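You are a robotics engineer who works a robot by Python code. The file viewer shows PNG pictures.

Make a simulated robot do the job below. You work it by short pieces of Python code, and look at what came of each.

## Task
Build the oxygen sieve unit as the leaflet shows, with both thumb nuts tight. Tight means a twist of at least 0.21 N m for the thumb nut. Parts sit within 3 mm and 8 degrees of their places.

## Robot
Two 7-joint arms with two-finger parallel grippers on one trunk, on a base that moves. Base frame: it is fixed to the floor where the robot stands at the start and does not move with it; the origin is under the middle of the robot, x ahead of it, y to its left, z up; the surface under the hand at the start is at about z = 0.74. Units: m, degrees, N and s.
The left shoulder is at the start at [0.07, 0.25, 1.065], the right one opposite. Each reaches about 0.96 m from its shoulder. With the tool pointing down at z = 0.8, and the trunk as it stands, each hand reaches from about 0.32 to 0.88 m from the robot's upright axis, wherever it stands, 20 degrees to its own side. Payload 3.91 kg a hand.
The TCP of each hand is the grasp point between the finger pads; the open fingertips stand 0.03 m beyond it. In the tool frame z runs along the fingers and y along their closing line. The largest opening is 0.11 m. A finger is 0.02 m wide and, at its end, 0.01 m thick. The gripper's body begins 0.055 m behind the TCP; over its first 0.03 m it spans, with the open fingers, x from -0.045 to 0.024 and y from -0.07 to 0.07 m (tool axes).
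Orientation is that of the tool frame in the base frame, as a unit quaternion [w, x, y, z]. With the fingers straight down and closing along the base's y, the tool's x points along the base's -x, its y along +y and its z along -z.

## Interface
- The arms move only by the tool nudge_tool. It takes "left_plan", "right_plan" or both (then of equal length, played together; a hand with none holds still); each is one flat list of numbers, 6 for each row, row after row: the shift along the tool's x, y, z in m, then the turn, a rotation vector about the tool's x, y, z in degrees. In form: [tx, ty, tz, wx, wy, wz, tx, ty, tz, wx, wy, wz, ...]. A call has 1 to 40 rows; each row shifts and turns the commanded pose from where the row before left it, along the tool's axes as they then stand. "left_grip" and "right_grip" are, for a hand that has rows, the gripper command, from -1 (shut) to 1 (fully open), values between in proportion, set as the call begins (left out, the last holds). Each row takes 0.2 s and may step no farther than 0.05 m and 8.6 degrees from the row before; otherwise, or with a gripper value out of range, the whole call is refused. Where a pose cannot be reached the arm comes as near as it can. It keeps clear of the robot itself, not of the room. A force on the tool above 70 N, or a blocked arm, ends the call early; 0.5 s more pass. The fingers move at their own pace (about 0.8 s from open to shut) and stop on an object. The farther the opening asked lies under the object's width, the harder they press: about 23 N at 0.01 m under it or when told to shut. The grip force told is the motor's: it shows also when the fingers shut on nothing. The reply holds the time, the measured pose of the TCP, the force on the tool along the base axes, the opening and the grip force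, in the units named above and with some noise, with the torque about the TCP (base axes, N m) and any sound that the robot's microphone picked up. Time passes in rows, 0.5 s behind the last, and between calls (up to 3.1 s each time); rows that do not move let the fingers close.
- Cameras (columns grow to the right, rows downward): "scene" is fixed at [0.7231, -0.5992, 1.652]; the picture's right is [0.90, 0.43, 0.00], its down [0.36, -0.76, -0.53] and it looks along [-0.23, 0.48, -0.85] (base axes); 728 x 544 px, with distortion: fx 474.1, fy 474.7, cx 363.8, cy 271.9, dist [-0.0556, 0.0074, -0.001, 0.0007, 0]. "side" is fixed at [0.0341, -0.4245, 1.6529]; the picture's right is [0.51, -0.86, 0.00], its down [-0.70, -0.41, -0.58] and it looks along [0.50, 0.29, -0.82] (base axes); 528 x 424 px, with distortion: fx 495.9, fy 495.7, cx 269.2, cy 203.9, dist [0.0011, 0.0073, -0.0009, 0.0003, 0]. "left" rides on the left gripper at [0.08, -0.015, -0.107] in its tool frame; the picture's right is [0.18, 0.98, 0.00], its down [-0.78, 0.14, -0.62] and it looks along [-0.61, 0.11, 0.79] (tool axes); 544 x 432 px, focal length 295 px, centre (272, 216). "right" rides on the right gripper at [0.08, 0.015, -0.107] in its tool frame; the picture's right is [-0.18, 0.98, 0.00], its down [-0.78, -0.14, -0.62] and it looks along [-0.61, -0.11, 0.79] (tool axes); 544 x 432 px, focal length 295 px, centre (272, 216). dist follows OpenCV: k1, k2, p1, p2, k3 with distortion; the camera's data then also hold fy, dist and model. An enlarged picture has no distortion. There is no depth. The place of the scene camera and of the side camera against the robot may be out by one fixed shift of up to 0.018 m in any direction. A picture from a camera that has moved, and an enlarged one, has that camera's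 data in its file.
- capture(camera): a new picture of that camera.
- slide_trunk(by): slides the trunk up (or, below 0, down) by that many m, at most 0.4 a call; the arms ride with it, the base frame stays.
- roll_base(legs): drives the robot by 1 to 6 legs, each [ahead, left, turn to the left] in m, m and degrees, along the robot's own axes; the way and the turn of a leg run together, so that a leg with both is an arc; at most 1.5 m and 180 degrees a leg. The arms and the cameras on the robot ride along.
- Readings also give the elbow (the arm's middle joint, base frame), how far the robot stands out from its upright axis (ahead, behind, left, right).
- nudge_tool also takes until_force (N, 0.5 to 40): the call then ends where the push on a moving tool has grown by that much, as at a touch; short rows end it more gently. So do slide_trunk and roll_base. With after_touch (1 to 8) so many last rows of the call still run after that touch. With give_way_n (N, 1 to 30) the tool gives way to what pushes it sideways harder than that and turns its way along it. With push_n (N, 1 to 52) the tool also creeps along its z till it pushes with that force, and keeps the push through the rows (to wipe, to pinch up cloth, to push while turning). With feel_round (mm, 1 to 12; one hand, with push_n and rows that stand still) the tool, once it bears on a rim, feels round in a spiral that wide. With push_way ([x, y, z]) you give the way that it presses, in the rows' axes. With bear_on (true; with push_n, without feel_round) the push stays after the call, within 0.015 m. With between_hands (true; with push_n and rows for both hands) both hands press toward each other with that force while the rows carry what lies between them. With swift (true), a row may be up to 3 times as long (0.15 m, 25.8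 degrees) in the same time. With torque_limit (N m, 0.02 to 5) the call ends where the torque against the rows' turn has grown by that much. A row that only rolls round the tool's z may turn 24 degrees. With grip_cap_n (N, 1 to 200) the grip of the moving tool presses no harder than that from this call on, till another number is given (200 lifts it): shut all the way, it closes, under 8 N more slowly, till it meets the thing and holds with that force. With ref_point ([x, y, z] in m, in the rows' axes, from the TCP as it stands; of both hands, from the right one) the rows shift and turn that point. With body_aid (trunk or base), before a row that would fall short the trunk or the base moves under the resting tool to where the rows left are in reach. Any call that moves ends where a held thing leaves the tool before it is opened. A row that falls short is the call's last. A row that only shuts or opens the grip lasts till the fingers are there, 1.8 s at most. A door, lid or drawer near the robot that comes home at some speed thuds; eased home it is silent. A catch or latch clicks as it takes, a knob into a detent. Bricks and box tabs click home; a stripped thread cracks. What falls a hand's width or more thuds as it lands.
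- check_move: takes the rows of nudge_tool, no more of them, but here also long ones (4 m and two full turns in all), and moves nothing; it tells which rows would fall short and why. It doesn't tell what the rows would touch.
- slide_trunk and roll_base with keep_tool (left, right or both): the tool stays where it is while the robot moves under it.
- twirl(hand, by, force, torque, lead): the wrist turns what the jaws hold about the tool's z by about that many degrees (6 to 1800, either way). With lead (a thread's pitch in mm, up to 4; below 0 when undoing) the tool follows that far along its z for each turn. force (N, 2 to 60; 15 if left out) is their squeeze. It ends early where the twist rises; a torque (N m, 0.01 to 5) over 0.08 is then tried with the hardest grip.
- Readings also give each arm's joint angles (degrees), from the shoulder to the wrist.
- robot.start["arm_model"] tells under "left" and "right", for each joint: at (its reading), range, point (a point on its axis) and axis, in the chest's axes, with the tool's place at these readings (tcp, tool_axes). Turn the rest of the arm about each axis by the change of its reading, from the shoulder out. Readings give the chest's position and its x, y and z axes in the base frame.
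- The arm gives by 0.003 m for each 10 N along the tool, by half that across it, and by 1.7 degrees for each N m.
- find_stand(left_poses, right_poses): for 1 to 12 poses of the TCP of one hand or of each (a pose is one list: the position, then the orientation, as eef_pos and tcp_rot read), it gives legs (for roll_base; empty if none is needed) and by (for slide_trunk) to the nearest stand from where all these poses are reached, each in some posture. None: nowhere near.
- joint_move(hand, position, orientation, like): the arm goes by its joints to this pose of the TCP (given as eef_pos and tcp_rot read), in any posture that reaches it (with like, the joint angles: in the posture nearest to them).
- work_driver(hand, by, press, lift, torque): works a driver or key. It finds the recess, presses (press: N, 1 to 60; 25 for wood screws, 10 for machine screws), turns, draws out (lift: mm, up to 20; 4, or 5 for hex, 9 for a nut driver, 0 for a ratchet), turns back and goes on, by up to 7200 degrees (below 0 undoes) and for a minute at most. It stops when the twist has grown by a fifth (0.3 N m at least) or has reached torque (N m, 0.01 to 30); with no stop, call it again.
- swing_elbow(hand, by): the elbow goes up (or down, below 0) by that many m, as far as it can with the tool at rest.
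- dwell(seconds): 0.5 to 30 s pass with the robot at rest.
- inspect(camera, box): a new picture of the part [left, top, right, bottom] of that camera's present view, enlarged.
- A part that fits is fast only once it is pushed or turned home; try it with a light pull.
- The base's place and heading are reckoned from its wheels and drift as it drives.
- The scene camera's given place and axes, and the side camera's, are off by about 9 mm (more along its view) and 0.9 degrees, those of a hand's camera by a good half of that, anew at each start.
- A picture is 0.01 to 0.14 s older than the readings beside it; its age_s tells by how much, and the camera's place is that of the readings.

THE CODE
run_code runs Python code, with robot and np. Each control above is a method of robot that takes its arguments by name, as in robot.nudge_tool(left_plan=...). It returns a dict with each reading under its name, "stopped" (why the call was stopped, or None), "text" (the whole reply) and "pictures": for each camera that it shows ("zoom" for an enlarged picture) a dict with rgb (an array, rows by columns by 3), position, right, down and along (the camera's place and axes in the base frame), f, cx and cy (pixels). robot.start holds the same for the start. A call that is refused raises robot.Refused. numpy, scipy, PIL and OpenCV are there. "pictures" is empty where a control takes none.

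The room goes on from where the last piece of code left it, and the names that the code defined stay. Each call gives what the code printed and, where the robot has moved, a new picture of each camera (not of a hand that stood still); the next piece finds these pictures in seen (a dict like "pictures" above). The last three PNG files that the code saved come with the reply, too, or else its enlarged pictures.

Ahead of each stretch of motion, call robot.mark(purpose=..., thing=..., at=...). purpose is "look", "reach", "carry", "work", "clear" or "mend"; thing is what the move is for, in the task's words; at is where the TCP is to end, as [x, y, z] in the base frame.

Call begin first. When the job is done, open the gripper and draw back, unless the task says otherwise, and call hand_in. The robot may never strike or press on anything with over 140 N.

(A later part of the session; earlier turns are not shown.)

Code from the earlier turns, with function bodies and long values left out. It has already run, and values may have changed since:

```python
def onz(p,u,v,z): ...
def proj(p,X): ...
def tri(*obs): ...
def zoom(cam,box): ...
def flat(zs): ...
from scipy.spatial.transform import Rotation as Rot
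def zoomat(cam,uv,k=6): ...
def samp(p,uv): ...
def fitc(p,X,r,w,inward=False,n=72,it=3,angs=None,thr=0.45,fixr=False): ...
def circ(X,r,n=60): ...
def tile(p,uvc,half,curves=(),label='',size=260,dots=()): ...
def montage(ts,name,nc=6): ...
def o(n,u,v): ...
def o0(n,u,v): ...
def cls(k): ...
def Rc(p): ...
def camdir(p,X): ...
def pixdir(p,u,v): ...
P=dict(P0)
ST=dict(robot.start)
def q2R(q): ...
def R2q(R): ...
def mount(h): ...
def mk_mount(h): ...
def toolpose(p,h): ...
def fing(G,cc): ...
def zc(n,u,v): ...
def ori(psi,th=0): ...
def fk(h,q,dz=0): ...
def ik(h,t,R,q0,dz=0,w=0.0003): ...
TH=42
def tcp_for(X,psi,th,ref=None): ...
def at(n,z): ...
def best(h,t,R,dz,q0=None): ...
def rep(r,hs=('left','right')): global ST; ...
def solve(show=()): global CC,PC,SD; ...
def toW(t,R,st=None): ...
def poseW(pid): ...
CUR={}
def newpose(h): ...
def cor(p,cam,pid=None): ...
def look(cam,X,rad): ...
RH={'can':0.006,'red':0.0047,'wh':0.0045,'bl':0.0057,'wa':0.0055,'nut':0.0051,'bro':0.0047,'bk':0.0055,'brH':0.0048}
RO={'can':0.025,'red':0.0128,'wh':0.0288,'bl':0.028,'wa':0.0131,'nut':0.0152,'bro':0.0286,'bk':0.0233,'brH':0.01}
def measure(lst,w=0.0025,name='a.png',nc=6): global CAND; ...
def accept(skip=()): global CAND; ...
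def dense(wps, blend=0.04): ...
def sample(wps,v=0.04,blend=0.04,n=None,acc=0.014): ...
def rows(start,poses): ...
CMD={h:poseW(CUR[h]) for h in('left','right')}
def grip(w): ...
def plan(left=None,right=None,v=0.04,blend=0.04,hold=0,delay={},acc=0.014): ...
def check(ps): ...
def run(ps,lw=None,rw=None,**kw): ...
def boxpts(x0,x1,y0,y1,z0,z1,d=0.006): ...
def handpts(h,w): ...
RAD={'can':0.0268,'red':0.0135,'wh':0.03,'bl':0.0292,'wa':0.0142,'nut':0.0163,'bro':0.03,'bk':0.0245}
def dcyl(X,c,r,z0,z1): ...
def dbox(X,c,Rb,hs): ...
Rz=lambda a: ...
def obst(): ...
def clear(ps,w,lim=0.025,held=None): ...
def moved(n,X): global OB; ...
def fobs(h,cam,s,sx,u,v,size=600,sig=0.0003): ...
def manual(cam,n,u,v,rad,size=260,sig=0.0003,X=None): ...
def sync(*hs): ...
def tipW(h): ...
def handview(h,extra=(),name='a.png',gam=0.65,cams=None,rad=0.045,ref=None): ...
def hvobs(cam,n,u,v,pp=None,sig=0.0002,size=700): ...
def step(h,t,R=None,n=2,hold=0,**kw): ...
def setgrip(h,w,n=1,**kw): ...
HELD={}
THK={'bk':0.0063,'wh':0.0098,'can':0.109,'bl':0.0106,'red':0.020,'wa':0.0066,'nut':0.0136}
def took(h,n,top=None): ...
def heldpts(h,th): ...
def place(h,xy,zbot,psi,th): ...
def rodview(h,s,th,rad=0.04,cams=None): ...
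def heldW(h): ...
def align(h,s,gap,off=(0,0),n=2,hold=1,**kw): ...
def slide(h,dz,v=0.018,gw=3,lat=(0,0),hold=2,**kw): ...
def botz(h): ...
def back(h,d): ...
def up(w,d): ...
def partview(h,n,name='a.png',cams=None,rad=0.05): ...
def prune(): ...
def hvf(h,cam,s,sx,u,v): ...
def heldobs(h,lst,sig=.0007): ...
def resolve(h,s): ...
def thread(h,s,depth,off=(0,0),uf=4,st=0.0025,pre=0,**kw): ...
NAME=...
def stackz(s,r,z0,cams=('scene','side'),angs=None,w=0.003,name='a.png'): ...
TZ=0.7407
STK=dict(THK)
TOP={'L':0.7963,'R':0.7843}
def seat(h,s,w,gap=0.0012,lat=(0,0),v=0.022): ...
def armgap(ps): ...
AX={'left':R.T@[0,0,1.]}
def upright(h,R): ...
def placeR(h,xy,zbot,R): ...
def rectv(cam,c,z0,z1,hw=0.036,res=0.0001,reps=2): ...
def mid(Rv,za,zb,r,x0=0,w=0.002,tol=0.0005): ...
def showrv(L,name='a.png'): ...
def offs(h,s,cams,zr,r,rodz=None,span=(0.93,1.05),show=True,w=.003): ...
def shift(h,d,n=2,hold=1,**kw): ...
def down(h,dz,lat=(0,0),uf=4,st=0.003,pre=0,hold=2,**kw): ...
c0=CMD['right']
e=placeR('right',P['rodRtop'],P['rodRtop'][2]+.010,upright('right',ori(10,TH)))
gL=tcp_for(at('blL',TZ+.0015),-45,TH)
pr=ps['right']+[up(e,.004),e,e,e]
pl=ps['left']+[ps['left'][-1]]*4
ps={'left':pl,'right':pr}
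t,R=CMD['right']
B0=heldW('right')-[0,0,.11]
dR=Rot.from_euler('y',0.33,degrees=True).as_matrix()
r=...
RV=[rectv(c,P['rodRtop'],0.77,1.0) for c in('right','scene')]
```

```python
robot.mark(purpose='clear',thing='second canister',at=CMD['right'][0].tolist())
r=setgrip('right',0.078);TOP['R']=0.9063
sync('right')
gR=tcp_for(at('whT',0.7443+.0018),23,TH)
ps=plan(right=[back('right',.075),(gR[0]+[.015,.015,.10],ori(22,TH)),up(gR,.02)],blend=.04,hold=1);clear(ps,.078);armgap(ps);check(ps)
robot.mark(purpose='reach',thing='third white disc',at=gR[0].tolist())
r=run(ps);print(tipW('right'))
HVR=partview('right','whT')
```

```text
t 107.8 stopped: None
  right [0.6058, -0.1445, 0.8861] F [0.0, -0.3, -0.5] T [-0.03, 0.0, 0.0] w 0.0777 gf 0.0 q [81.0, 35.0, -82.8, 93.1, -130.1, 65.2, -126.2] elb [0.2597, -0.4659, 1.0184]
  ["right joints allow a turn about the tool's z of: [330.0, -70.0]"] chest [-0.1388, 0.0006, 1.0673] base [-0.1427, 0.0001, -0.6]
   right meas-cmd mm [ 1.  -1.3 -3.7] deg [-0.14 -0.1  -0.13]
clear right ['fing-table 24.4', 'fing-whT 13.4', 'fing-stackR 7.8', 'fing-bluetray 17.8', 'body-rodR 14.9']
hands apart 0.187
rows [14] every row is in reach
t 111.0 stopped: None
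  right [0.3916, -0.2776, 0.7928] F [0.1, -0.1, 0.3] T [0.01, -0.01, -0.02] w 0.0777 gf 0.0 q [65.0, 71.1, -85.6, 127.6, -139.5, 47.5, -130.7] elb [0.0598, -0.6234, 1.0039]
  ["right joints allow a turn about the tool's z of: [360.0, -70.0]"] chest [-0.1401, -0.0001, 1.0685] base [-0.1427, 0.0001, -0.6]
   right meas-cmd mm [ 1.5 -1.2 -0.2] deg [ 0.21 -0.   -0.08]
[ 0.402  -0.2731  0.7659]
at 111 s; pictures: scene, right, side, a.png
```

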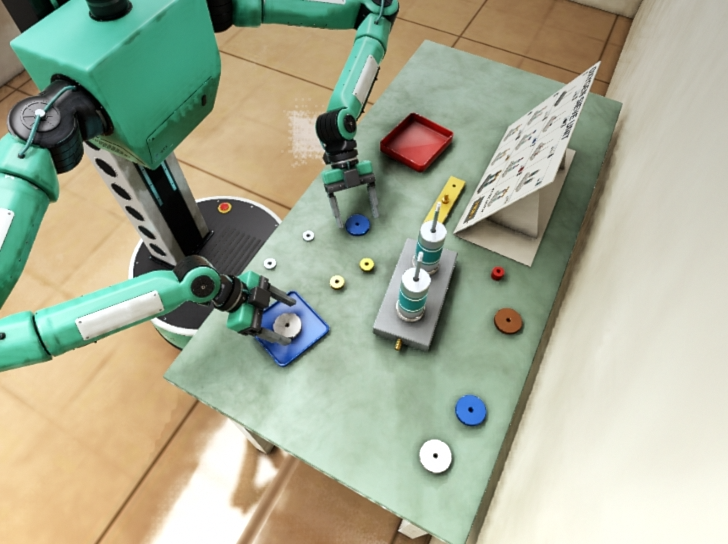

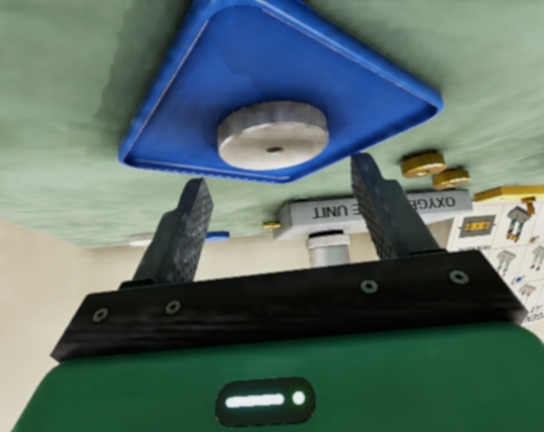

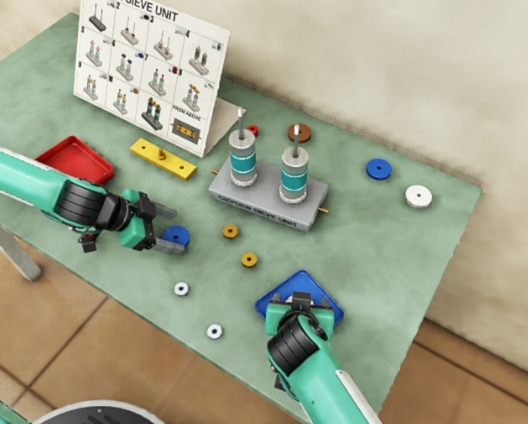

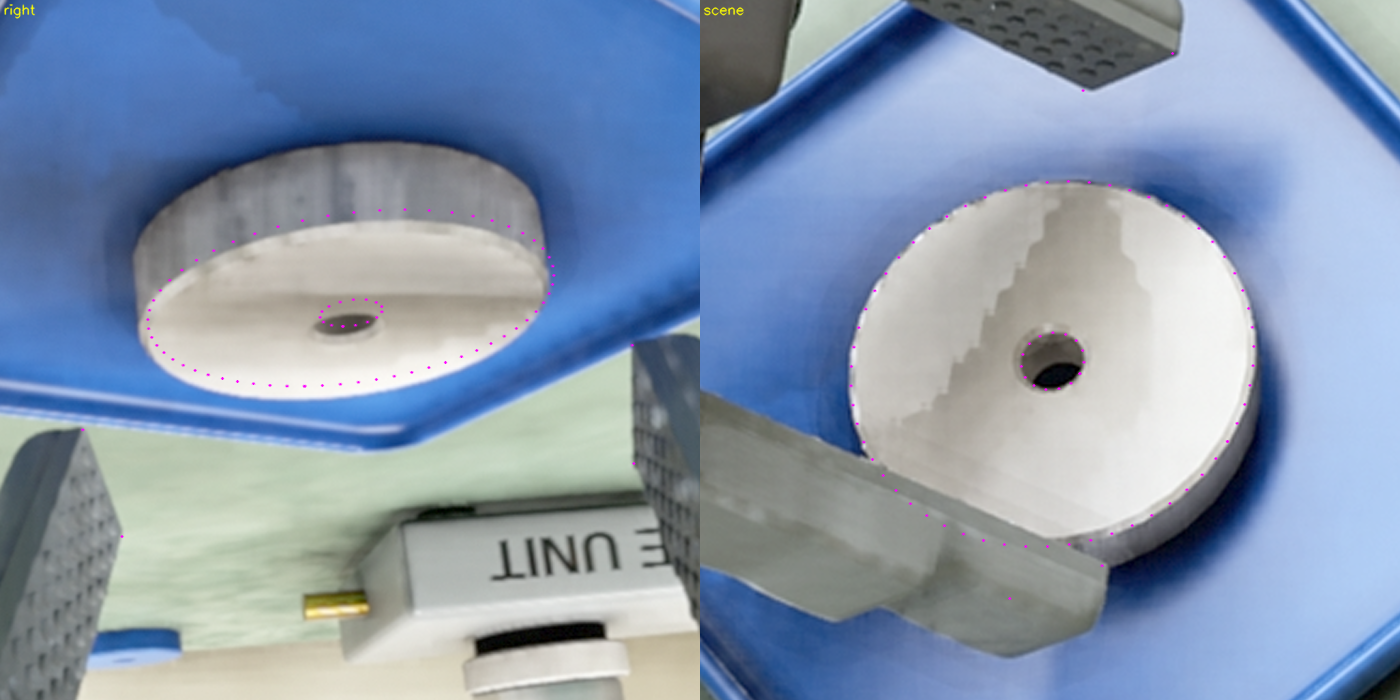

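```python
HV=dict(HVR);hvobs('right','whT',346,323)
for a in[('scene',-1,-1,409,568),('scene',1,-1,479,54),('scene',1,1,392,92)]:hvf('right',*a)
prune();solve();print(tipW('right'))
sync('right')
ps=plan(right=[gR],v=0.012,acc=0.006,hold=1)
r=run(ps);print(tipW('right'))
r=setgrip('right',0.0);print(tipW('right'))
HVR=partview('right','whT')
```

```text
cost 67.4 n 168 rms mm 0.138
[ 0.4021 -0.2724  0.7649]
t 112.2 stopped: None
  right [0.389, -0.2772, 0.7751] F [0.5, 0.6, 0.1] T [0.0, -0.01, -0.01] w 0.0777 gf 0.2 q [62.8, 70.6, -86.1, 126.7, -142.5, 46.1, -129.4] elb [0.0551, -0.6235, 1.0002]
  ["right joints allow a turn about the tool's z of: [360.0, -70.0]"] chest [-0.1401, -0.0001, 1.0685] base [-0.1427, 0.0001, -0.6]
   right meas-cmd mm [ 0.1 -1.   2.3] deg [ 0.22 -0.05 -0.16]
[ 0.4006 -0.2729  0.7484]
t 113.3 stopped: None
  right [0.3891, -0.2776, 0.7743] F [-0.9, -1.1, -0.1] T [0.01, -0.01, 0.04] w 0.0553 gf 23.1 q [63.0, 70.6, -86.1, 126.6, -142.2, 46.1, -130.2] elb [0.0608, -0.6212, 0.9994]
  ["right joints allow a turn about the tool's z of: [360.0, -70.0]"] chest [-0.1401, -0.0001, 1.0685] base [-0.1427, 0.0001, -0.6]
   right meas-cmd mm [-1.2 -0.4  0. ] deg [-0.15 -0.09  0.47]
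[ 0.3992 -0.2723  0.7462]
at 113 s; pictures: scene, right, side, a.png
```

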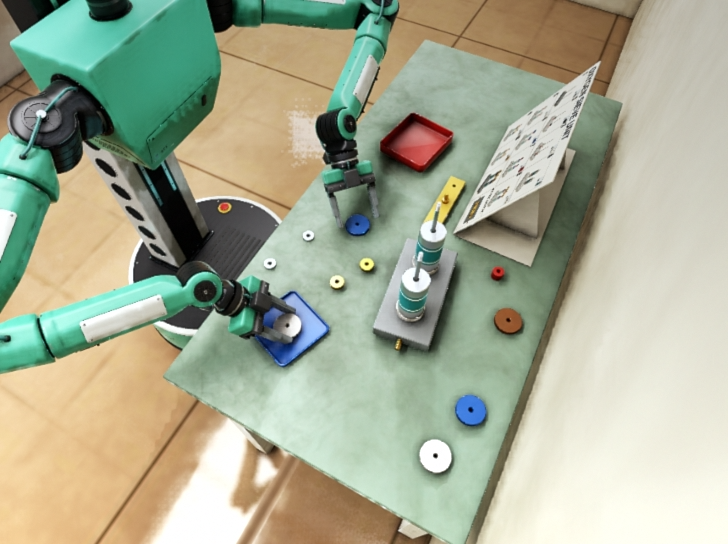

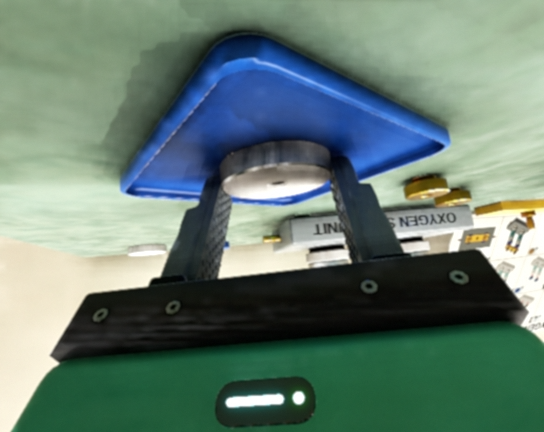

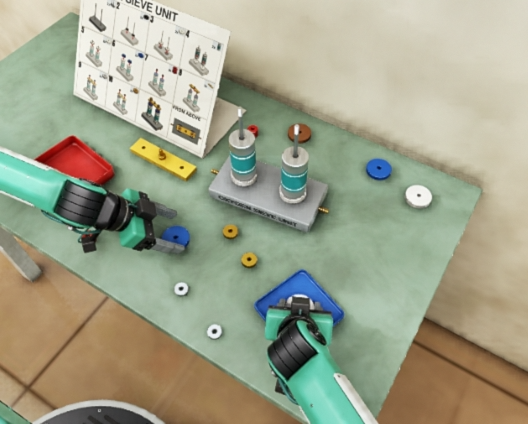

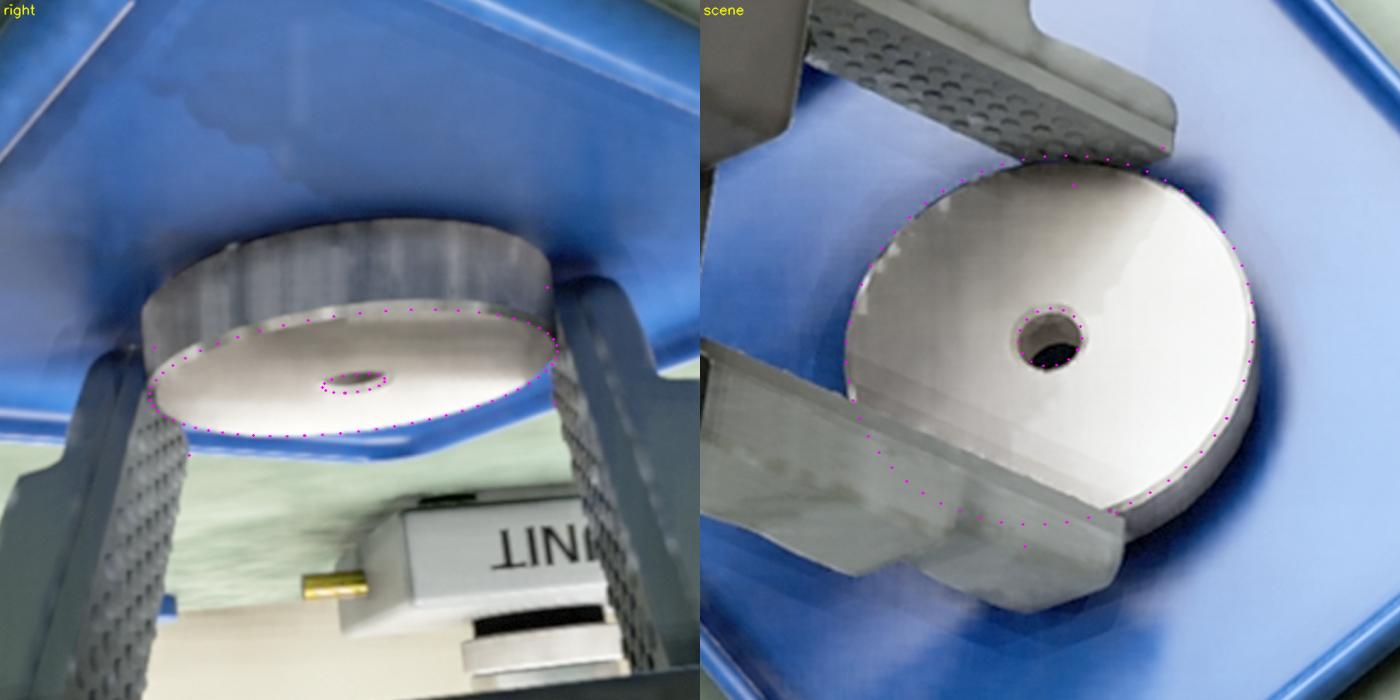

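```python
took('right','whT',P['whT']+[-.0006,0,-.0005]);sync('right')
def carry(h,s,via,psi,th,gap=.008,blend=None,other=None,v=0.038,**kw):
    c0=CMD[h];e=place(h,P['rod%stop'%s],P['rod%stop'%s][2]+gap,psi,th)
    w=via(c0,e)+[up(e,.024),up(e,.009)]
    p=sample([c0]+w,v,blend or [.06]*(len(w)-2)+[.02])+[up(e,.005),up(e,.002),e,e]
    ps={h:p}
    if other:
        oh='left' if h=='right' else 'right';n=max(len(p),len(other));ps={h:p+[p[-1]]*(n-len(p)),oh:other+[other[-1]]*(n-len(other))}
    clear({h:p},ST[h+'_width'],held=heldpts(h,th));armgap(ps);c=check(ps)
    if 'every row' not in c['text']: return None
    robot.mark(purpose='carry',thing=NAME[cls(HELD[h])],at=place(h,P['rod%stop'%s],TOP[s],psi,th)[0].tolist())
    return run(ps,**kw)
r=carry('right','L',lambda c0,e:[up(c0,.11),(e[0]+[-.085,-.045,.026],e[1])],12,TH)
rodview('right','L',TH,rad=0.045)
```

```text
held top in tool [0.0033 0.     0.0225]
clear right ['fing-table 4.3', 'fing-bluetray 1.5', 'held-table 3.4', 'held-bluetray 0.6']
hands apart 0.164
rows [21] every row is in reach
t 118.3 stopped: None
  right [0.5941, -0.0273, 1.0292] F [0.1, -0.1, 0.3] T [-0.02, 0.0, 0.0] w 0.0553 gf 23.2 q [93.6, 21.2, -79.1, 87.5, -121.1, 77.1, -125.1] elb [0.3028, -0.3782, 1.093]
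  ["right joints allow a turn about the tool's z of: [330.0, -50.0]"] chest [-0.139, 0.0012, 1.0665] base [-0.1427, 0.0001, -0.6]
   right meas-cmd mm [0.5 0.1 2.6] deg [ 0.18  0.14 -0.13]
held top [ 0.6075 -0.025   1.0126] rod-held mm [ -0.4  -0.1 -21.5]
at 118 s; pictures: scene, right, side, a.png
```

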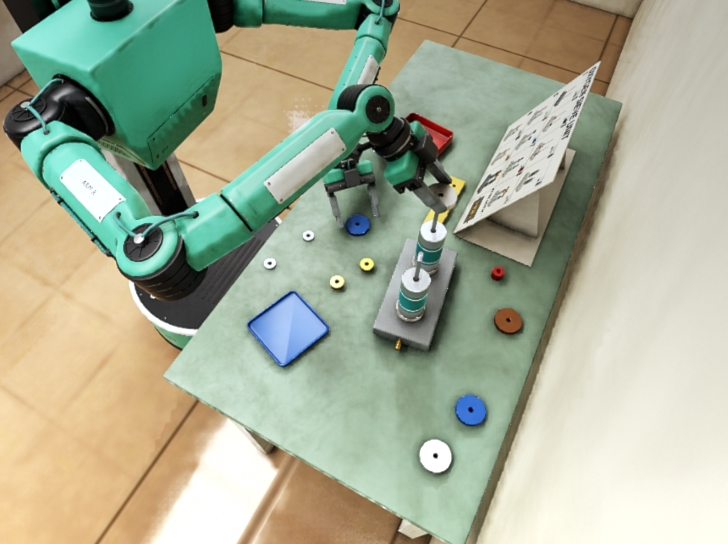

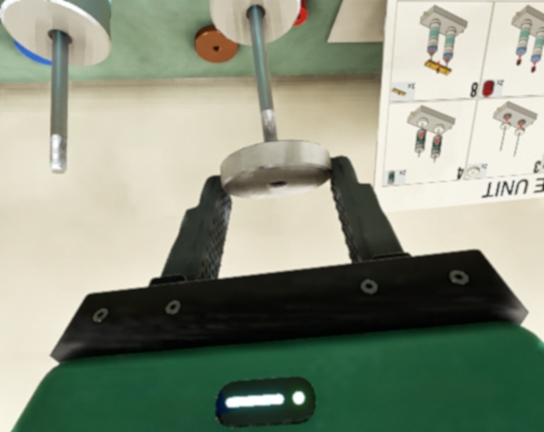

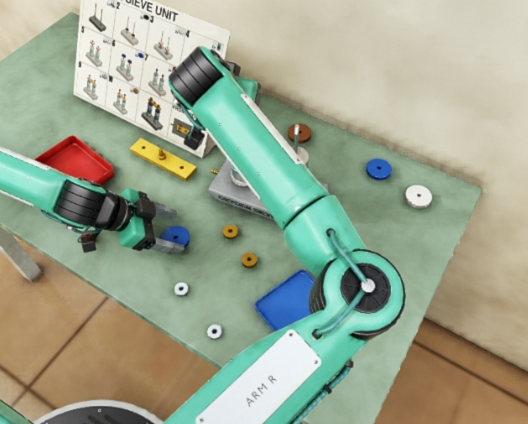

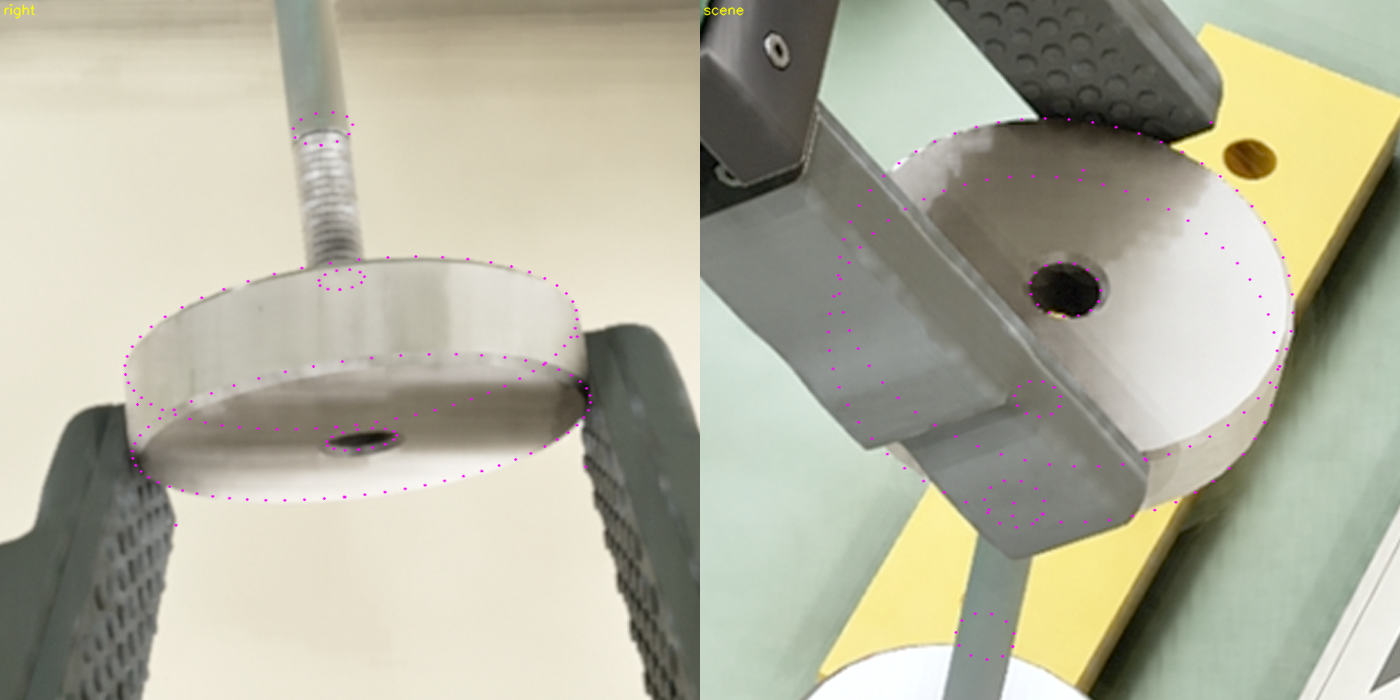

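```python
hvobs('right','rodLthr',323,137);heldobs('right',[('right',362,441),('scene',366,291)])
resolve('right','L')
r=align('right','L',0.003,hold=1)
def offs2(h,s,cams=None,rodz=None,hole=None):
    T=P['rod%stop'%s];L=[];A=[];b=[];H=heldW(h);c_=cls(HELD[h])
    for c in cams or (h,'scene'):
        Rv=rectv(c,T,0.93,1.045);x0=np.dot(Rv['u'][:2],H[:2]-T[:2])
        rz=(rodz or {}).get(c,(.957,.966) if c in('left','right') else None)
        m0=mid(Rv,*rz,.004,w=.0018) if rz else (0,0,0)
        if c==h and not hole:
            m1=mid(Rv,H[2]-THK[c_]+.002,H[2]-.002,RAD[c_]-.0005,x0=x0,w=.002,tol=.0008)
        else:
            p=look(c,H,RAD[c_]*1.3);Xh,rh,eh,_=fitc(p,H,RH[c_],0.002,inward=True);o_=p['position'];dd=Xh-o_
            v=np.cross([0,0,1.],Rv['u']);Y=o_+dd*np.dot(T-o_,v)/np.dot(dd,v);m1=(np.dot(Y-T,Rv['u']),rh,eh*1e6)
            Rv.setdefault('marks',[]).append((Y[2],Y[2],m1[0],rh))
        print(' ',c,'rod %.2f r %.2f (%.0f) part %.2f r %.2f (%.0f) pred %.2f'%(m0[0]*1e3,m0[1]*1e3,m0[2],m1[0]*1e3,m1[1]*1e3,m1[2],x0*1e3))
        A.append(Rv['u'][:2]);b.append(m1[0]-m0[0]);L.append(Rv)
    d,*_=np.linalg.lstsq(np.array(A),np.array(b),rcond=None);print('part-rod mm',d*1e3,'res',(np.array(A)@d-b)*1e3,'gap',(botz(h)-T[2])*1e3)
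    showrv(L);return d
d=offs2('right','L')
```

```text
cost 69.2 n 171 rms mm 0.139
href [0.0029 0.0001 0.0227] rod-held mm [ -0.55  -0.29 -20.93] pc [-0.28  0.04 -0.72]
shift mm [-0.5 -0.3 -6.9]
t 119.1 stopped: None
  right [0.5966, -0.0298, 1.0233] F [0.7, 0.4, -0.3] T [0.01, 0.01, 0.04] w 0.0553 gf 23.6 q [93.1, 21.5, -79.3, 87.8, -121.5, 76.7, -125.0] elb [0.305, -0.3824, 1.0909]
  ["right joints allow a turn about the tool's z of: [330.0, -50.0]"] chest [-0.139, 0.0012, 1.0665] base [-0.1427, 0.0001, -0.6]
   right meas-cmd mm [ 3.  -1.9 -0.4] deg [ 0.01 -0.05  0.05]
  right rod 0.96 r 3.85 (17) part 2.50 r 28.72 (13) pred 2.34
  scene rod 0.00 r 0.00 (0) part 0.30 r 4.62 (92) pred 2.61
part-rod mm [ 0.6037 -1.47  ] res [ 0. -0.] gap 2.6498732068584996
at 119 s; pictures: scene, right, side, a.png
```

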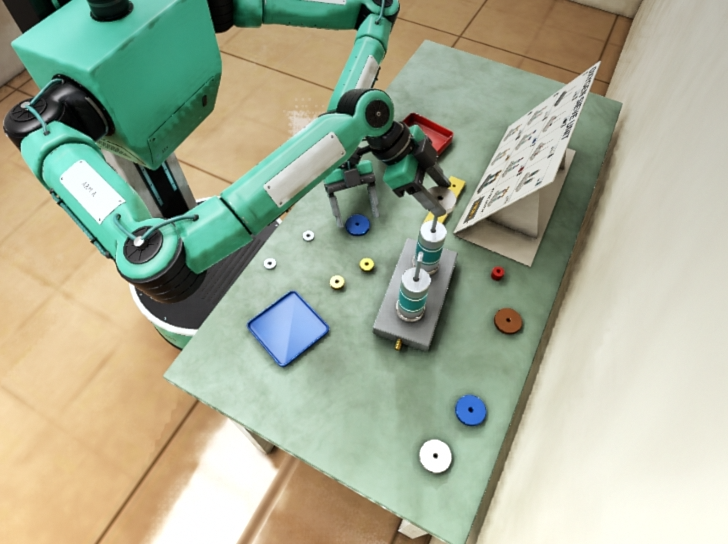

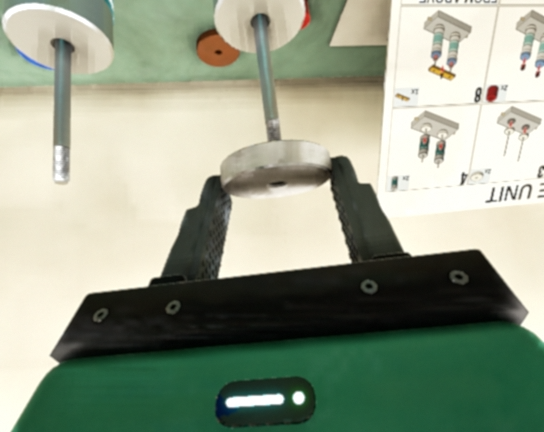

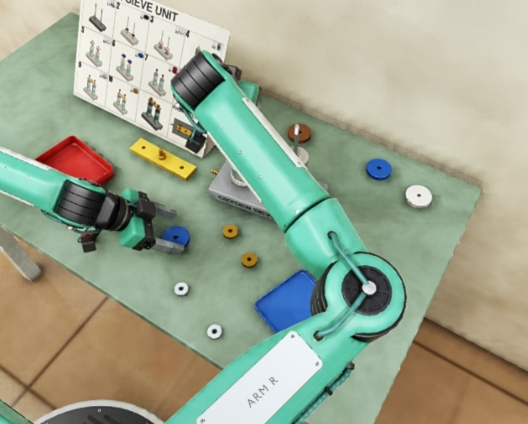

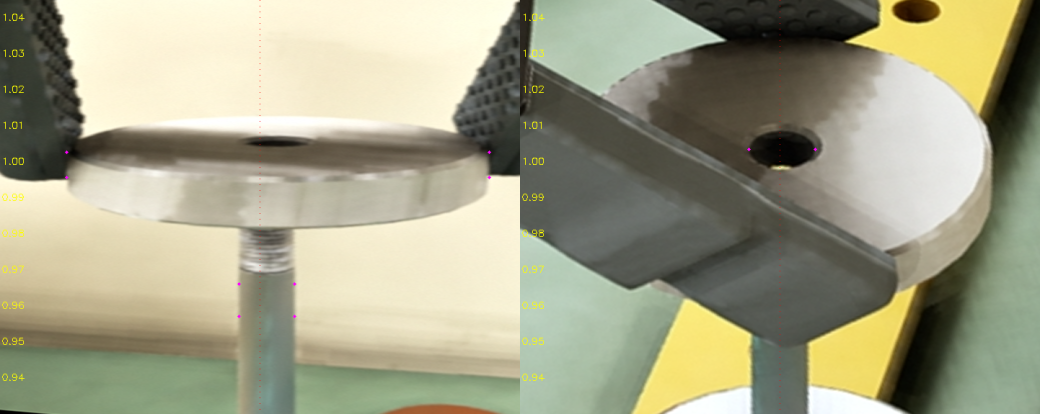

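```python
def insert(h,d,k=0.8,dz=0.018,uf=8):
    t,R=poseW(CUR[h]);CMD[h]=(np.r_[t[:2],0.5*(t[2]+CMD[h][0][2])],CMD[h][1])
    r=down(h,dz,lat=-k*np.array(d),pre=1 if np.linalg.norm(d)>0.0008 else 0,uf=uf,give_way_n=2,hold=1)
    print('gap',botz(h)-P['rodLtop'][2]);return r
def seat(h,s,w,gap=0.001,lat=(0,0),v=0.02,view=True):
    t,R=poseW(CUR[h]);zc=0.5*(t[2]+CMD[h][0][2])-t[2]
    r=slide(h,botz(h)+zc-TOP[s]-gap,lat=lat,v=v,hold=1)
    g=botz(h)-TOP[s];print('gap',g,heldW(h)-P['rod%stop'%s])
    if abs(g)<0.004 and not r['stopped']:
        robot.mark(purpose='clear',thing=NAME[cls(HELD[h])],at=CMD[h][0].tolist())
        setgrip(h,w);TOP[s]+=STK[cls(HELD[h])]
    X=at('rod%stop'%s,TOP[s]);handview(h,[circ(X,RO[cls(HELD[h])])],rad=0.05,ref=CMD[h][1].T@(X-CMD[h][0]))
r=insert('right',d)
if not r['stopped']: seat('right','L',0.078)
else: d=offs2('right','L')
```

```text
t 121.0 stopped: None
  right [0.5959, -0.0274, 1.006] F [1.4, -0.1, -0.7] T [0.01, 0.01, 0.0] w 0.0553 gf 23.7 q [91.9, 21.7, -80.2, 88.5, -122.9, 75.7, -123.9] elb [0.3005, -0.3846, 1.0825]
  ["right joints allow a turn about the tool's z of: [330.0, -50.0]"] chest [-0.139, 0.0012, 1.0665] base [-0.1427, 0.0001, -0.6]
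   right meas-cmd mm [-2.4  0.8  1.6] deg [0.08 0.02 0.1 ]
gap -0.013585594089195685
clear right ['fing-rodL 22.3', 'fing-stackL 0.9', 'body-rodL 25.0']
t 122.8 stopped: None
  right [0.5941, -0.0285, 0.9358] F [-0.8, 0.2, -0.1] T [0.01, -0.01, -0.01] w 0.0553 gf 23.3 q [86.8, 22.3, -83.5, 89.6, -128.2, 71.4, -120.9] elb [0.3002, -0.3864, 1.0472]
  ["right joints allow a turn about the tool's z of: [320.0, -60.0]"] chest [-0.139, 0.0012, 1.0665] base [-0.1427, 0.0001, -0.6]
   right meas-cmd mm [-2.2  1.3  1.4] deg [ 0.08 -0.12  0.13]
gap 0.0016277103458971487 [ 0.0004  0.0005 -0.0721]
t 123.4 stopped: None
  right [0.5939, -0.0282, 0.9366] F [0.3, 0.5, -0.3] T [-0.02, -0.01, -0.02] w 0.0781 gf 0.0 q [86.8, 22.4, -83.5, 89.8, -128.2, 71.4, -120.9] elb [0.3002, -0.3864, 1.0472]
  ["right joints allow a turn about the tool's z of: [320.0, -60.0]"] chest [-0.139, 0.0012, 1.0665] base [-0.1427, 0.0001, -0.6]
   right meas-cmd mm [-1.6  0.5  0.8] deg [-0.05  0.09  0.15]
at 123 s; pictures: scene, right, side, a.png
```

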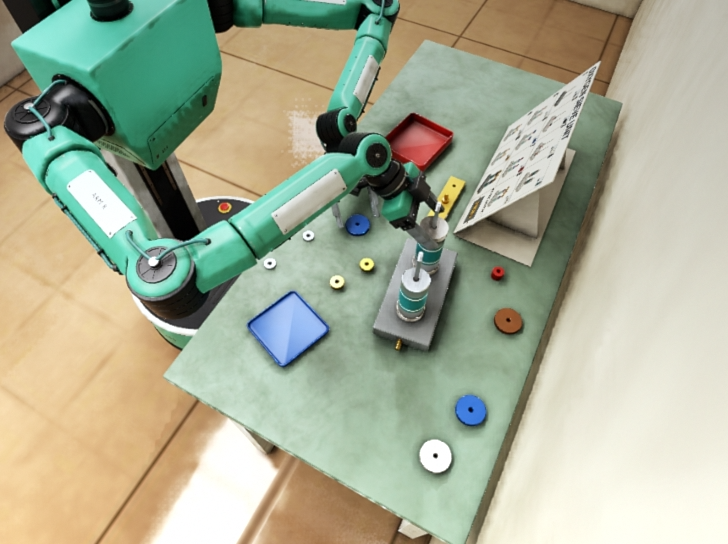

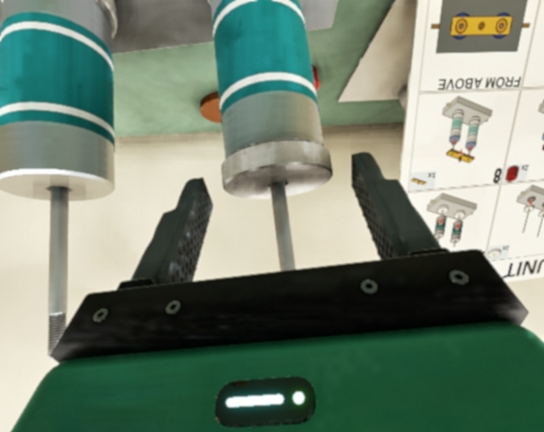

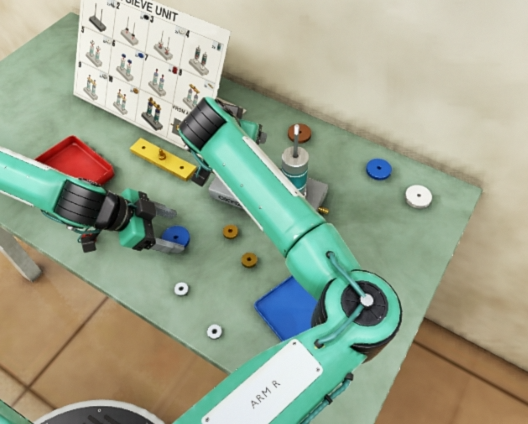

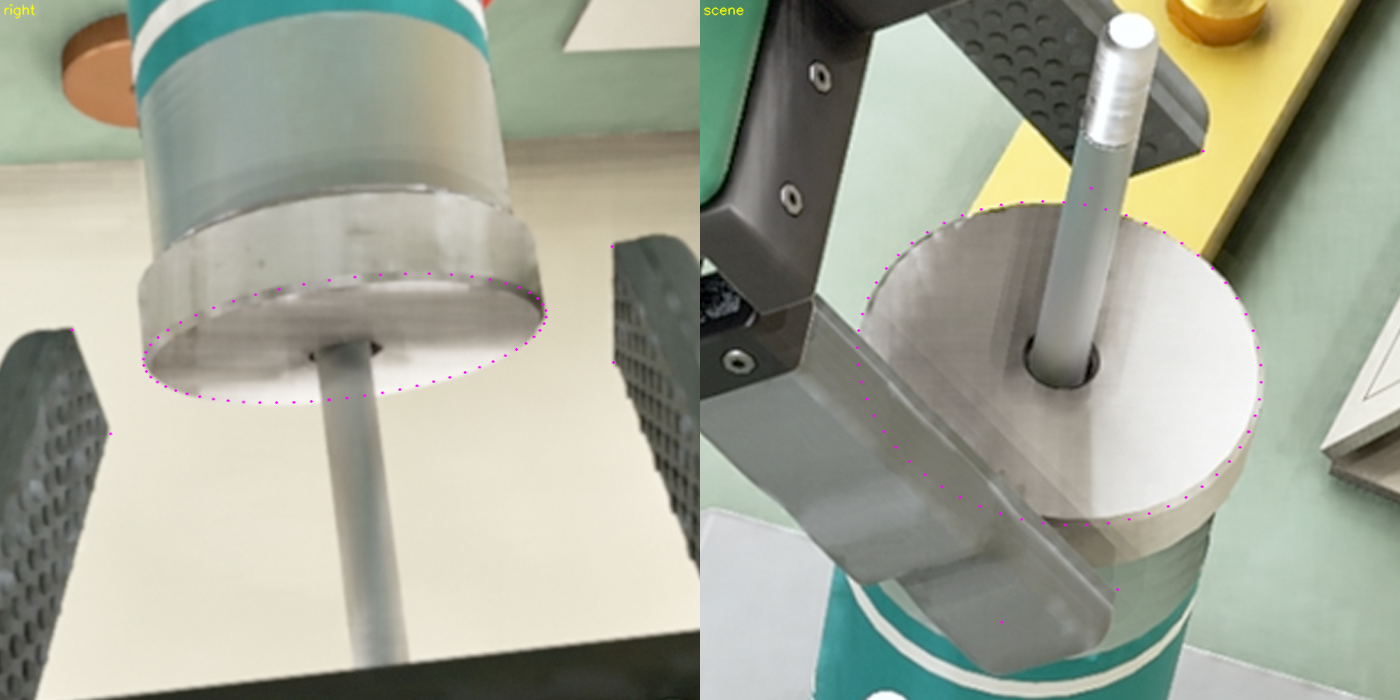

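```python
sync('right')
for n,psi in(('whF',-5),('whF',-12),('blR',-5),('blR',0)):
    g=tcp_for(at(n,TZ+.0018),psi,TH)
    ps=plan(right=[back('right',.085),(np.array([.54,-.26,.97]),ori(5,TH)),(g[0]+[-.03,0,.09],g[1]),g],blend=.06)
    print(n,psi);check(ps);clear(ps,.078)
    q,m,e=best('right',g[0]+[.1435,0,0],g[1],0,np.array([80,30,-90,50,-100,35,-150.]));print(q.round(),m,e-[.1435,0,0])
```

```text
whF -5
rows [20] every row is in reach
clear right ['fing-table 0.8', 'fing-whF 8.9', 'fing-stackL 8.6']
[  86.   28. -113.   42.  -95.   32. -148.] 23.556894425985092 [ 0.2877 -0.4214  1.03  ]
whF -12
rows [20] every row is in reach
clear right ['fing-table 0.8', 'fing-whF 8.6', 'fing-stackL 8.6']
[  86.   26. -113.   42. -103.   35. -135.] 33.529053300405835 [ 0.2916 -0.4129  1.03  ]
blR -5
rows [20] every row is in reach
clear right ['fing-table 0.8', 'fing-blR 9.7', 'fing-whF 24.1', 'fing-stackL 8.6']
[  87.   12. -126.   30.  -82.   31. -146.] 21.441404806168762 [ 0.3196 -0.3216  1.03  ]
blR 0
rows [20] every row is in reach
clear right ['fing-table 0.8', 'fing-blR 9.8', 'fing-whF 24.1', 'fing-stackL 8.6']
[  85.   15. -116.   30.  -86.   32. -156.] 16.453387189739175 [ 0.3157 -0.3353  1.0189]
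at 123 s; pictures: scene, side
```

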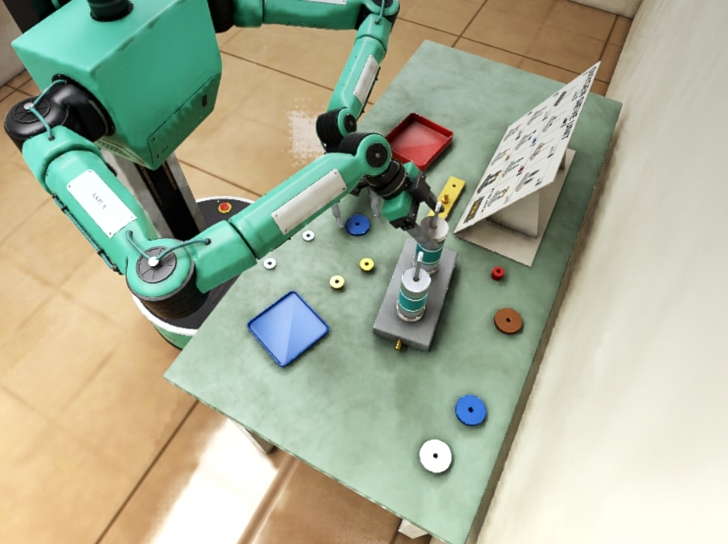

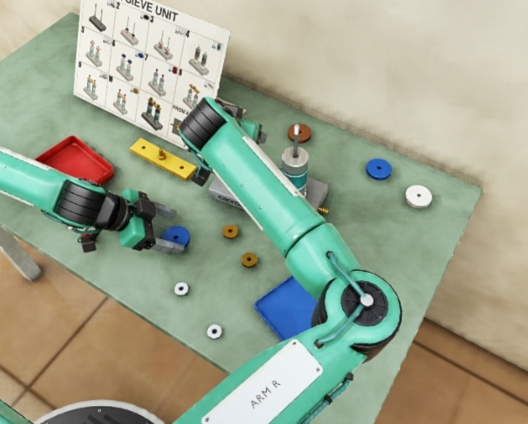

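```python
newpose('left');measure([('left','blL'),('left','wa1'),('scene','whF'),('scene','blR'),('side','blL')],nc=5);accept(skip=(2,3,4));prune();solve();sync('left')
gR=tcp_for(at('whF',TZ+.0018),-8,TH);gL=tcp_for(at('blL',TZ+.0018),-45,TH)
ps=plan(right=[back('right',.085),(np.array([.545,-.25,.97]),ori(5,TH)),(gR[0]+[-.02,0,.09],gR[1]),up(gR,.02)],blend=.06,hold=2)
pl=plan(left=[gL],v=0.008,acc=0.004)['left'];ps['left']=pl+[pl[-1]]*(len(ps['right'])-len(pl))
clear(ps,.078,lim=0.03);armgap(ps)
robot.mark(purpose='reach',thing='fourth white disc (right hand), blue disc (left hand)',at=gR[0].tolist())
r=run(ps);print(tipW('right'),tipW('left'))
HVL=partview('left','blL','b.png');HVR=partview('right','whF','c.png')
```

```text
0 left blL d [ 0.58 -1.52] rh 5.81 0.06 ro 27.91 0.07 o-h [-0.06  0.07]
1 left wa1 d [ 0.  -1.3] rh 5.59 0.04 ro 12.99 0.04 o-h [ 0.03 -0.  ]
2 scene whF d [0.13 0.07] rh 4.56 0.05 ro 28.94 0.06 o-h [-0.01 -0.  ]
3 scene blR d [-0.03 -0.01] rh 5.76 0.04 ro 27.76 0.04 o-h [-0.01  0.02]
4 side blL d [-0.74 -0.7 ] rh 4.76 0.15 ro 27.67 0.20 o-h [0.98 0.71]
cost 70.2 n 173 rms mm 0.139
clear right ['fing-table 20.8', 'fing-whF 13.3', 'fing-stackL 8.6', 'body-rodL 26.5']
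clear left ['fing-table 0.8', 'fing-blL 9.1']
hands apart 0.123
t 127.7 stopped: None
  right [0.7602, -0.3784, 0.789] F [0.4, 1.1, 0.2] T [-0.02, -0.03, -0.03] w 0.0781 gf 0.0 q [76.3, 30.3, -81.9, 46.1, -121.7, 44.7, -145.8] elb [0.2708, -0.4356, 0.9852]
  left [0.4072, 0.038, 0.769] F [0.2, -0.4, 0.3] T [0.01, -0.01, -0.04] w 0.0784 gf 0.0 q [74.5, 39.0, -97.1, 117.7, -140.1, 49.5, -130.0] elb [0.2408, 0.4836, 0.9785]
  ["left joints allow a turn about the tool's z of: [100.0, -360.0]", "right joints allow a turn about the tool's z of: [340.0, -30.0]"] chest [-0.1372, -0.0004, 1.0655] base [-0.1427, 0.0001, -0.6]
   right meas-cmd mm [0.2 1.  1.5] deg [ 0.08 -0.39 -0.3 ]
   left meas-cmd mm [ 1.1 -1.1 -0.4] deg [ 0.08  0.07 -0.11]
[ 0.7737 -0.3789  0.7641] [0.4162 0.0295 0.7421]
at 128 s; pictures: scene, right, left, side, a.png, b.png, c.png
```

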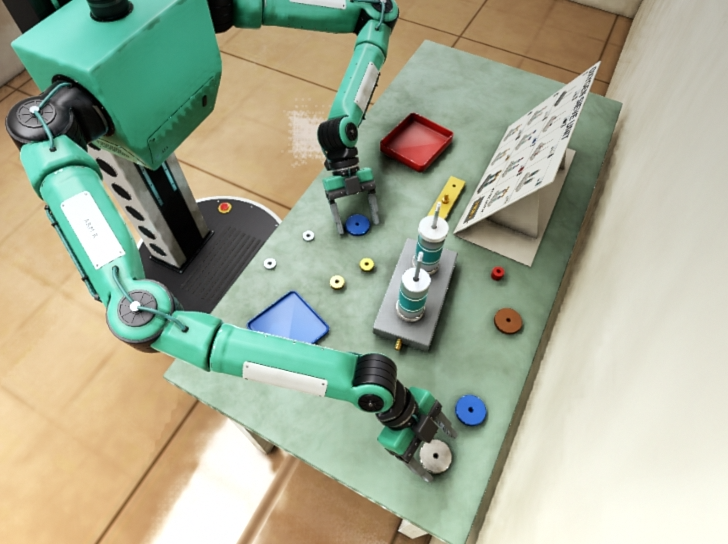

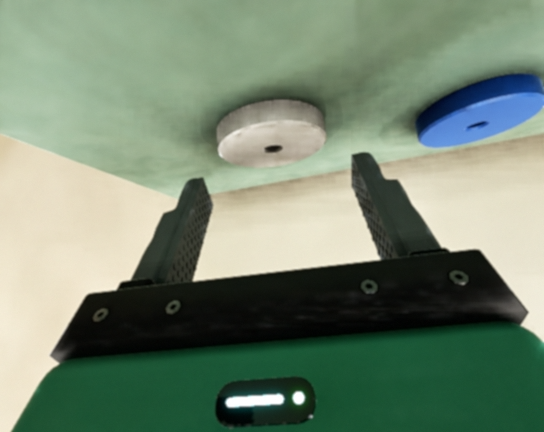

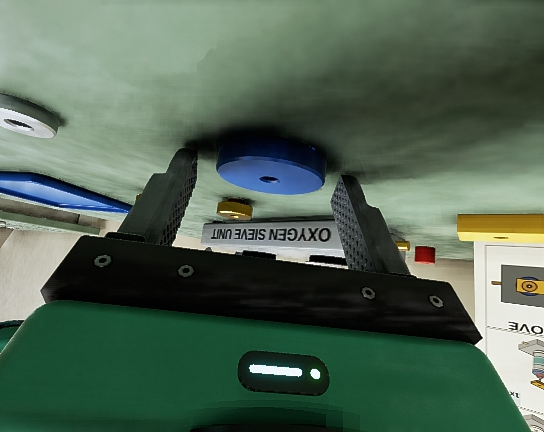

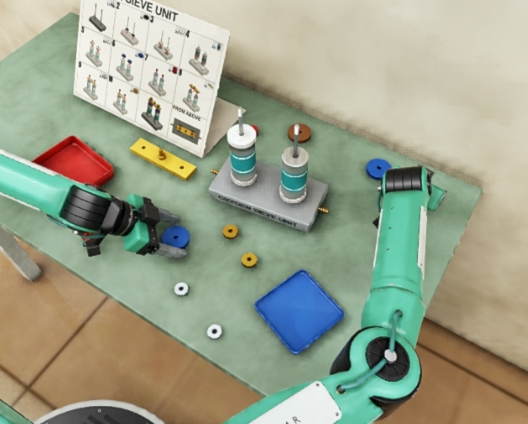

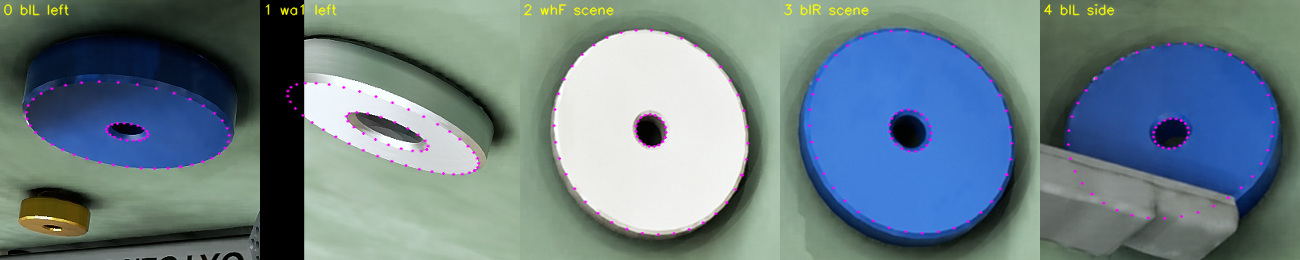

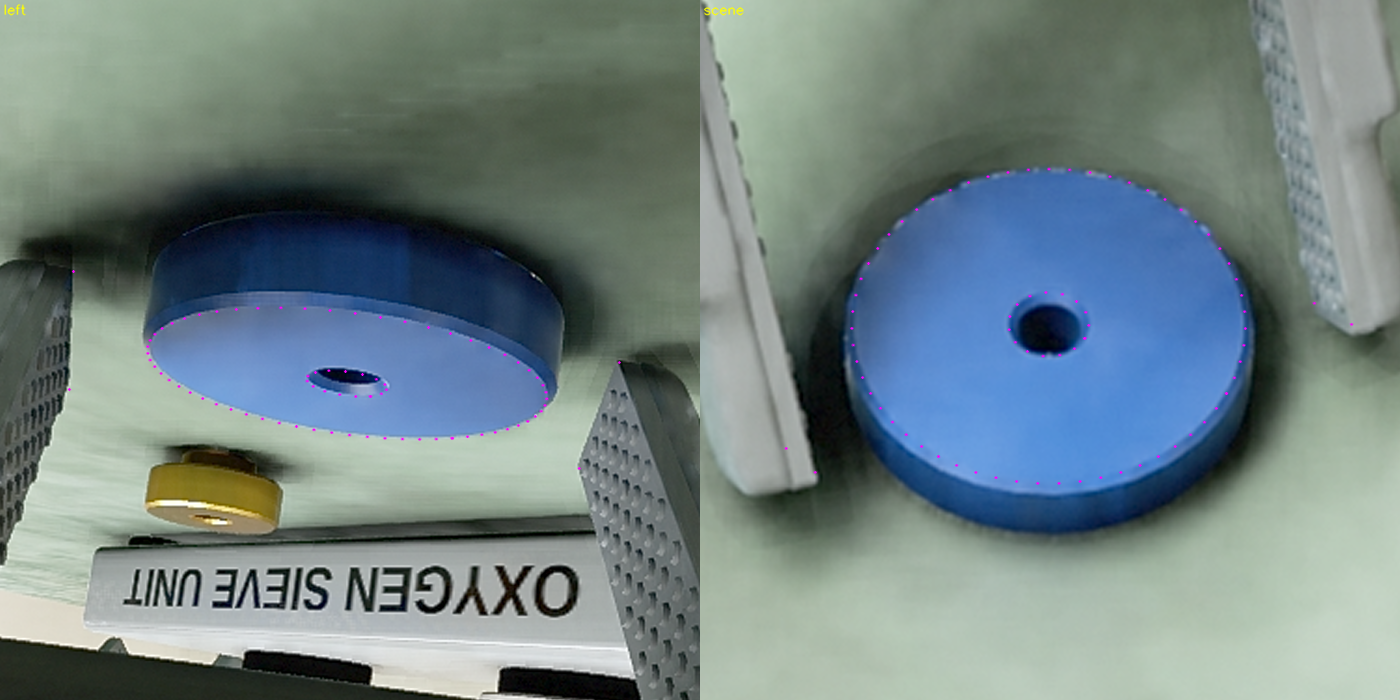

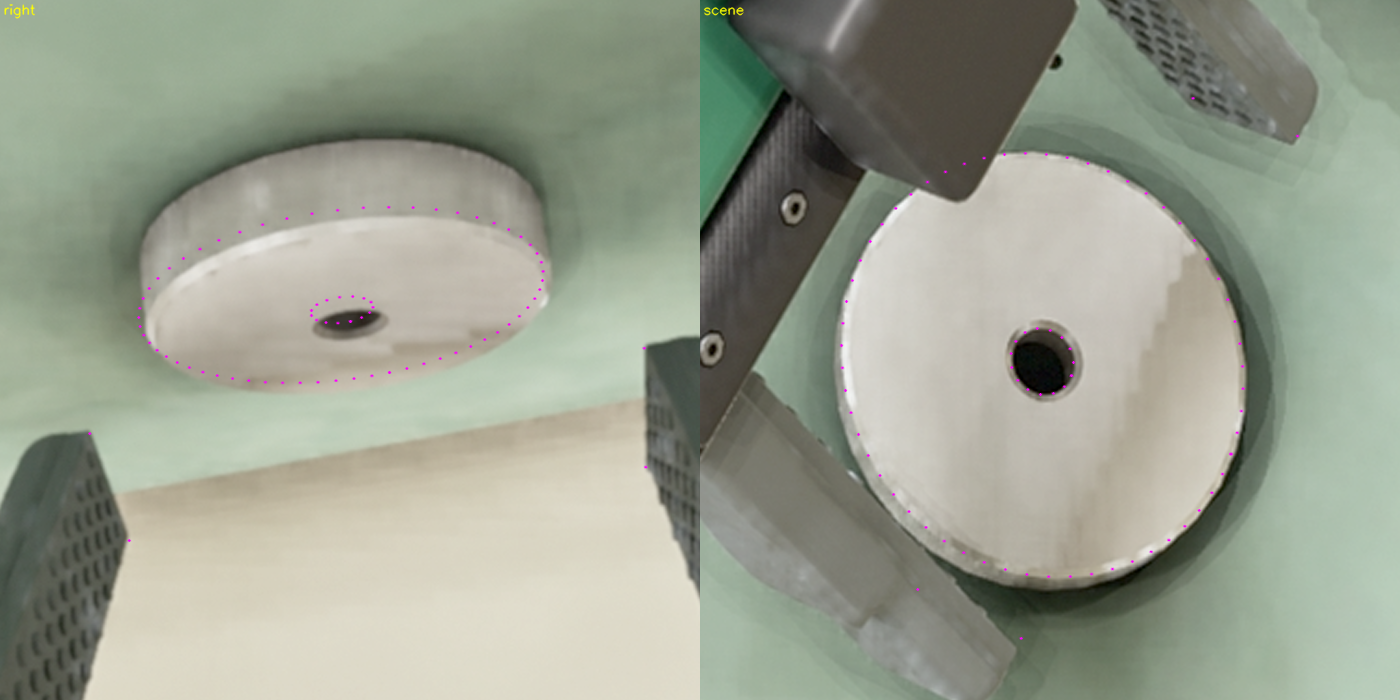

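```python
HV=dict(HVR);hvobs('right','whF',350,321)
for a in[('scene',-1,-1,317,650),('scene',1,-1,593,143)]:hvf('right',*a)
prune();solve();print(tipW('right'));sync('right')
ps=plan(right=[gR],left=[],v=0.012,acc=0.006,hold=1)
robot.mark(purpose='reach',thing='fourth white disc (right hand), blue disc (left hand)',at=gR[0].tolist())
r=run(ps,lw=0.0);print(tipW('right'),tipW('left'))
r=setgrip('right',0.0);print(tipW('right'))
HVL=partview('left','blL','b.png');HVR=partview('right','whF','c.png')
```

```text
cost 75.8 n 176 rms mm 0.139
[ 0.7734 -0.3797  0.7627]
t 129.3 stopped: None
  left [0.4069, 0.0378, 0.7691] F [-0.6, 0.1, -0.1] T [-0.05, -0.02, -0.02] w 0.0556 gf 22.8 q [74.5, 38.9, -97.1, 117.7, -139.8, 49.6, -130.1] elb [0.2412, 0.4835, 0.978]
  right [0.7587, -0.3795, 0.7694] F [-0.4, 0.0, 0.0] T [-0.01, -0.05, -0.01] w 0.0781 gf 0.1 q [75.0, 29.5, -82.2, 44.2, -121.5, 43.3, -146.4] elb [0.2714, -0.4357, 0.9758]
  ["left joints allow a turn about the tool's z of: [100.0, -360.0]", "right joints allow a turn about the tool's z of: [340.0, -20.0]"] chest [-0.1371, -0.0004, 1.0655] base [-0.1427, 0.0001, -0.6]
   left meas-cmd mm [ 1.5 -1.7 -0. ] deg [ 0.14  0.44 -0.16]
   right meas-cmd mm [-0.4 -0.8 -1.2] deg [-0.16  0.13 -0.35]
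[ 0.7728 -0.3808  0.7413] [0.4164 0.0289 0.7424]
t 130.4 stopped: None
  right [0.7592, -0.38, 0.77] F [-0.5, 0.2, 0.6] T [0.0, -0.02, 0.03] w 0.0553 gf 23.1 q [75.1, 29.4, -82.0, 43.9, -120.8, 43.3, -147.5] elb [0.2726, -0.4315, 0.9765]
  ["right joints allow a turn about the tool's z of: [340.0, -20.0]"] chest [-0.1371, -0.0004, 1.0655] base [-0.1427, 0.0001, -0.6]
   right meas-cmd mm [-1.5 -1.3 -0.7] deg [-0.04  0.37  0.15]
[ 0.7716 -0.3811  0.7418]
at 130 s; pictures: scene, right, left, side, b.png, c.png
```

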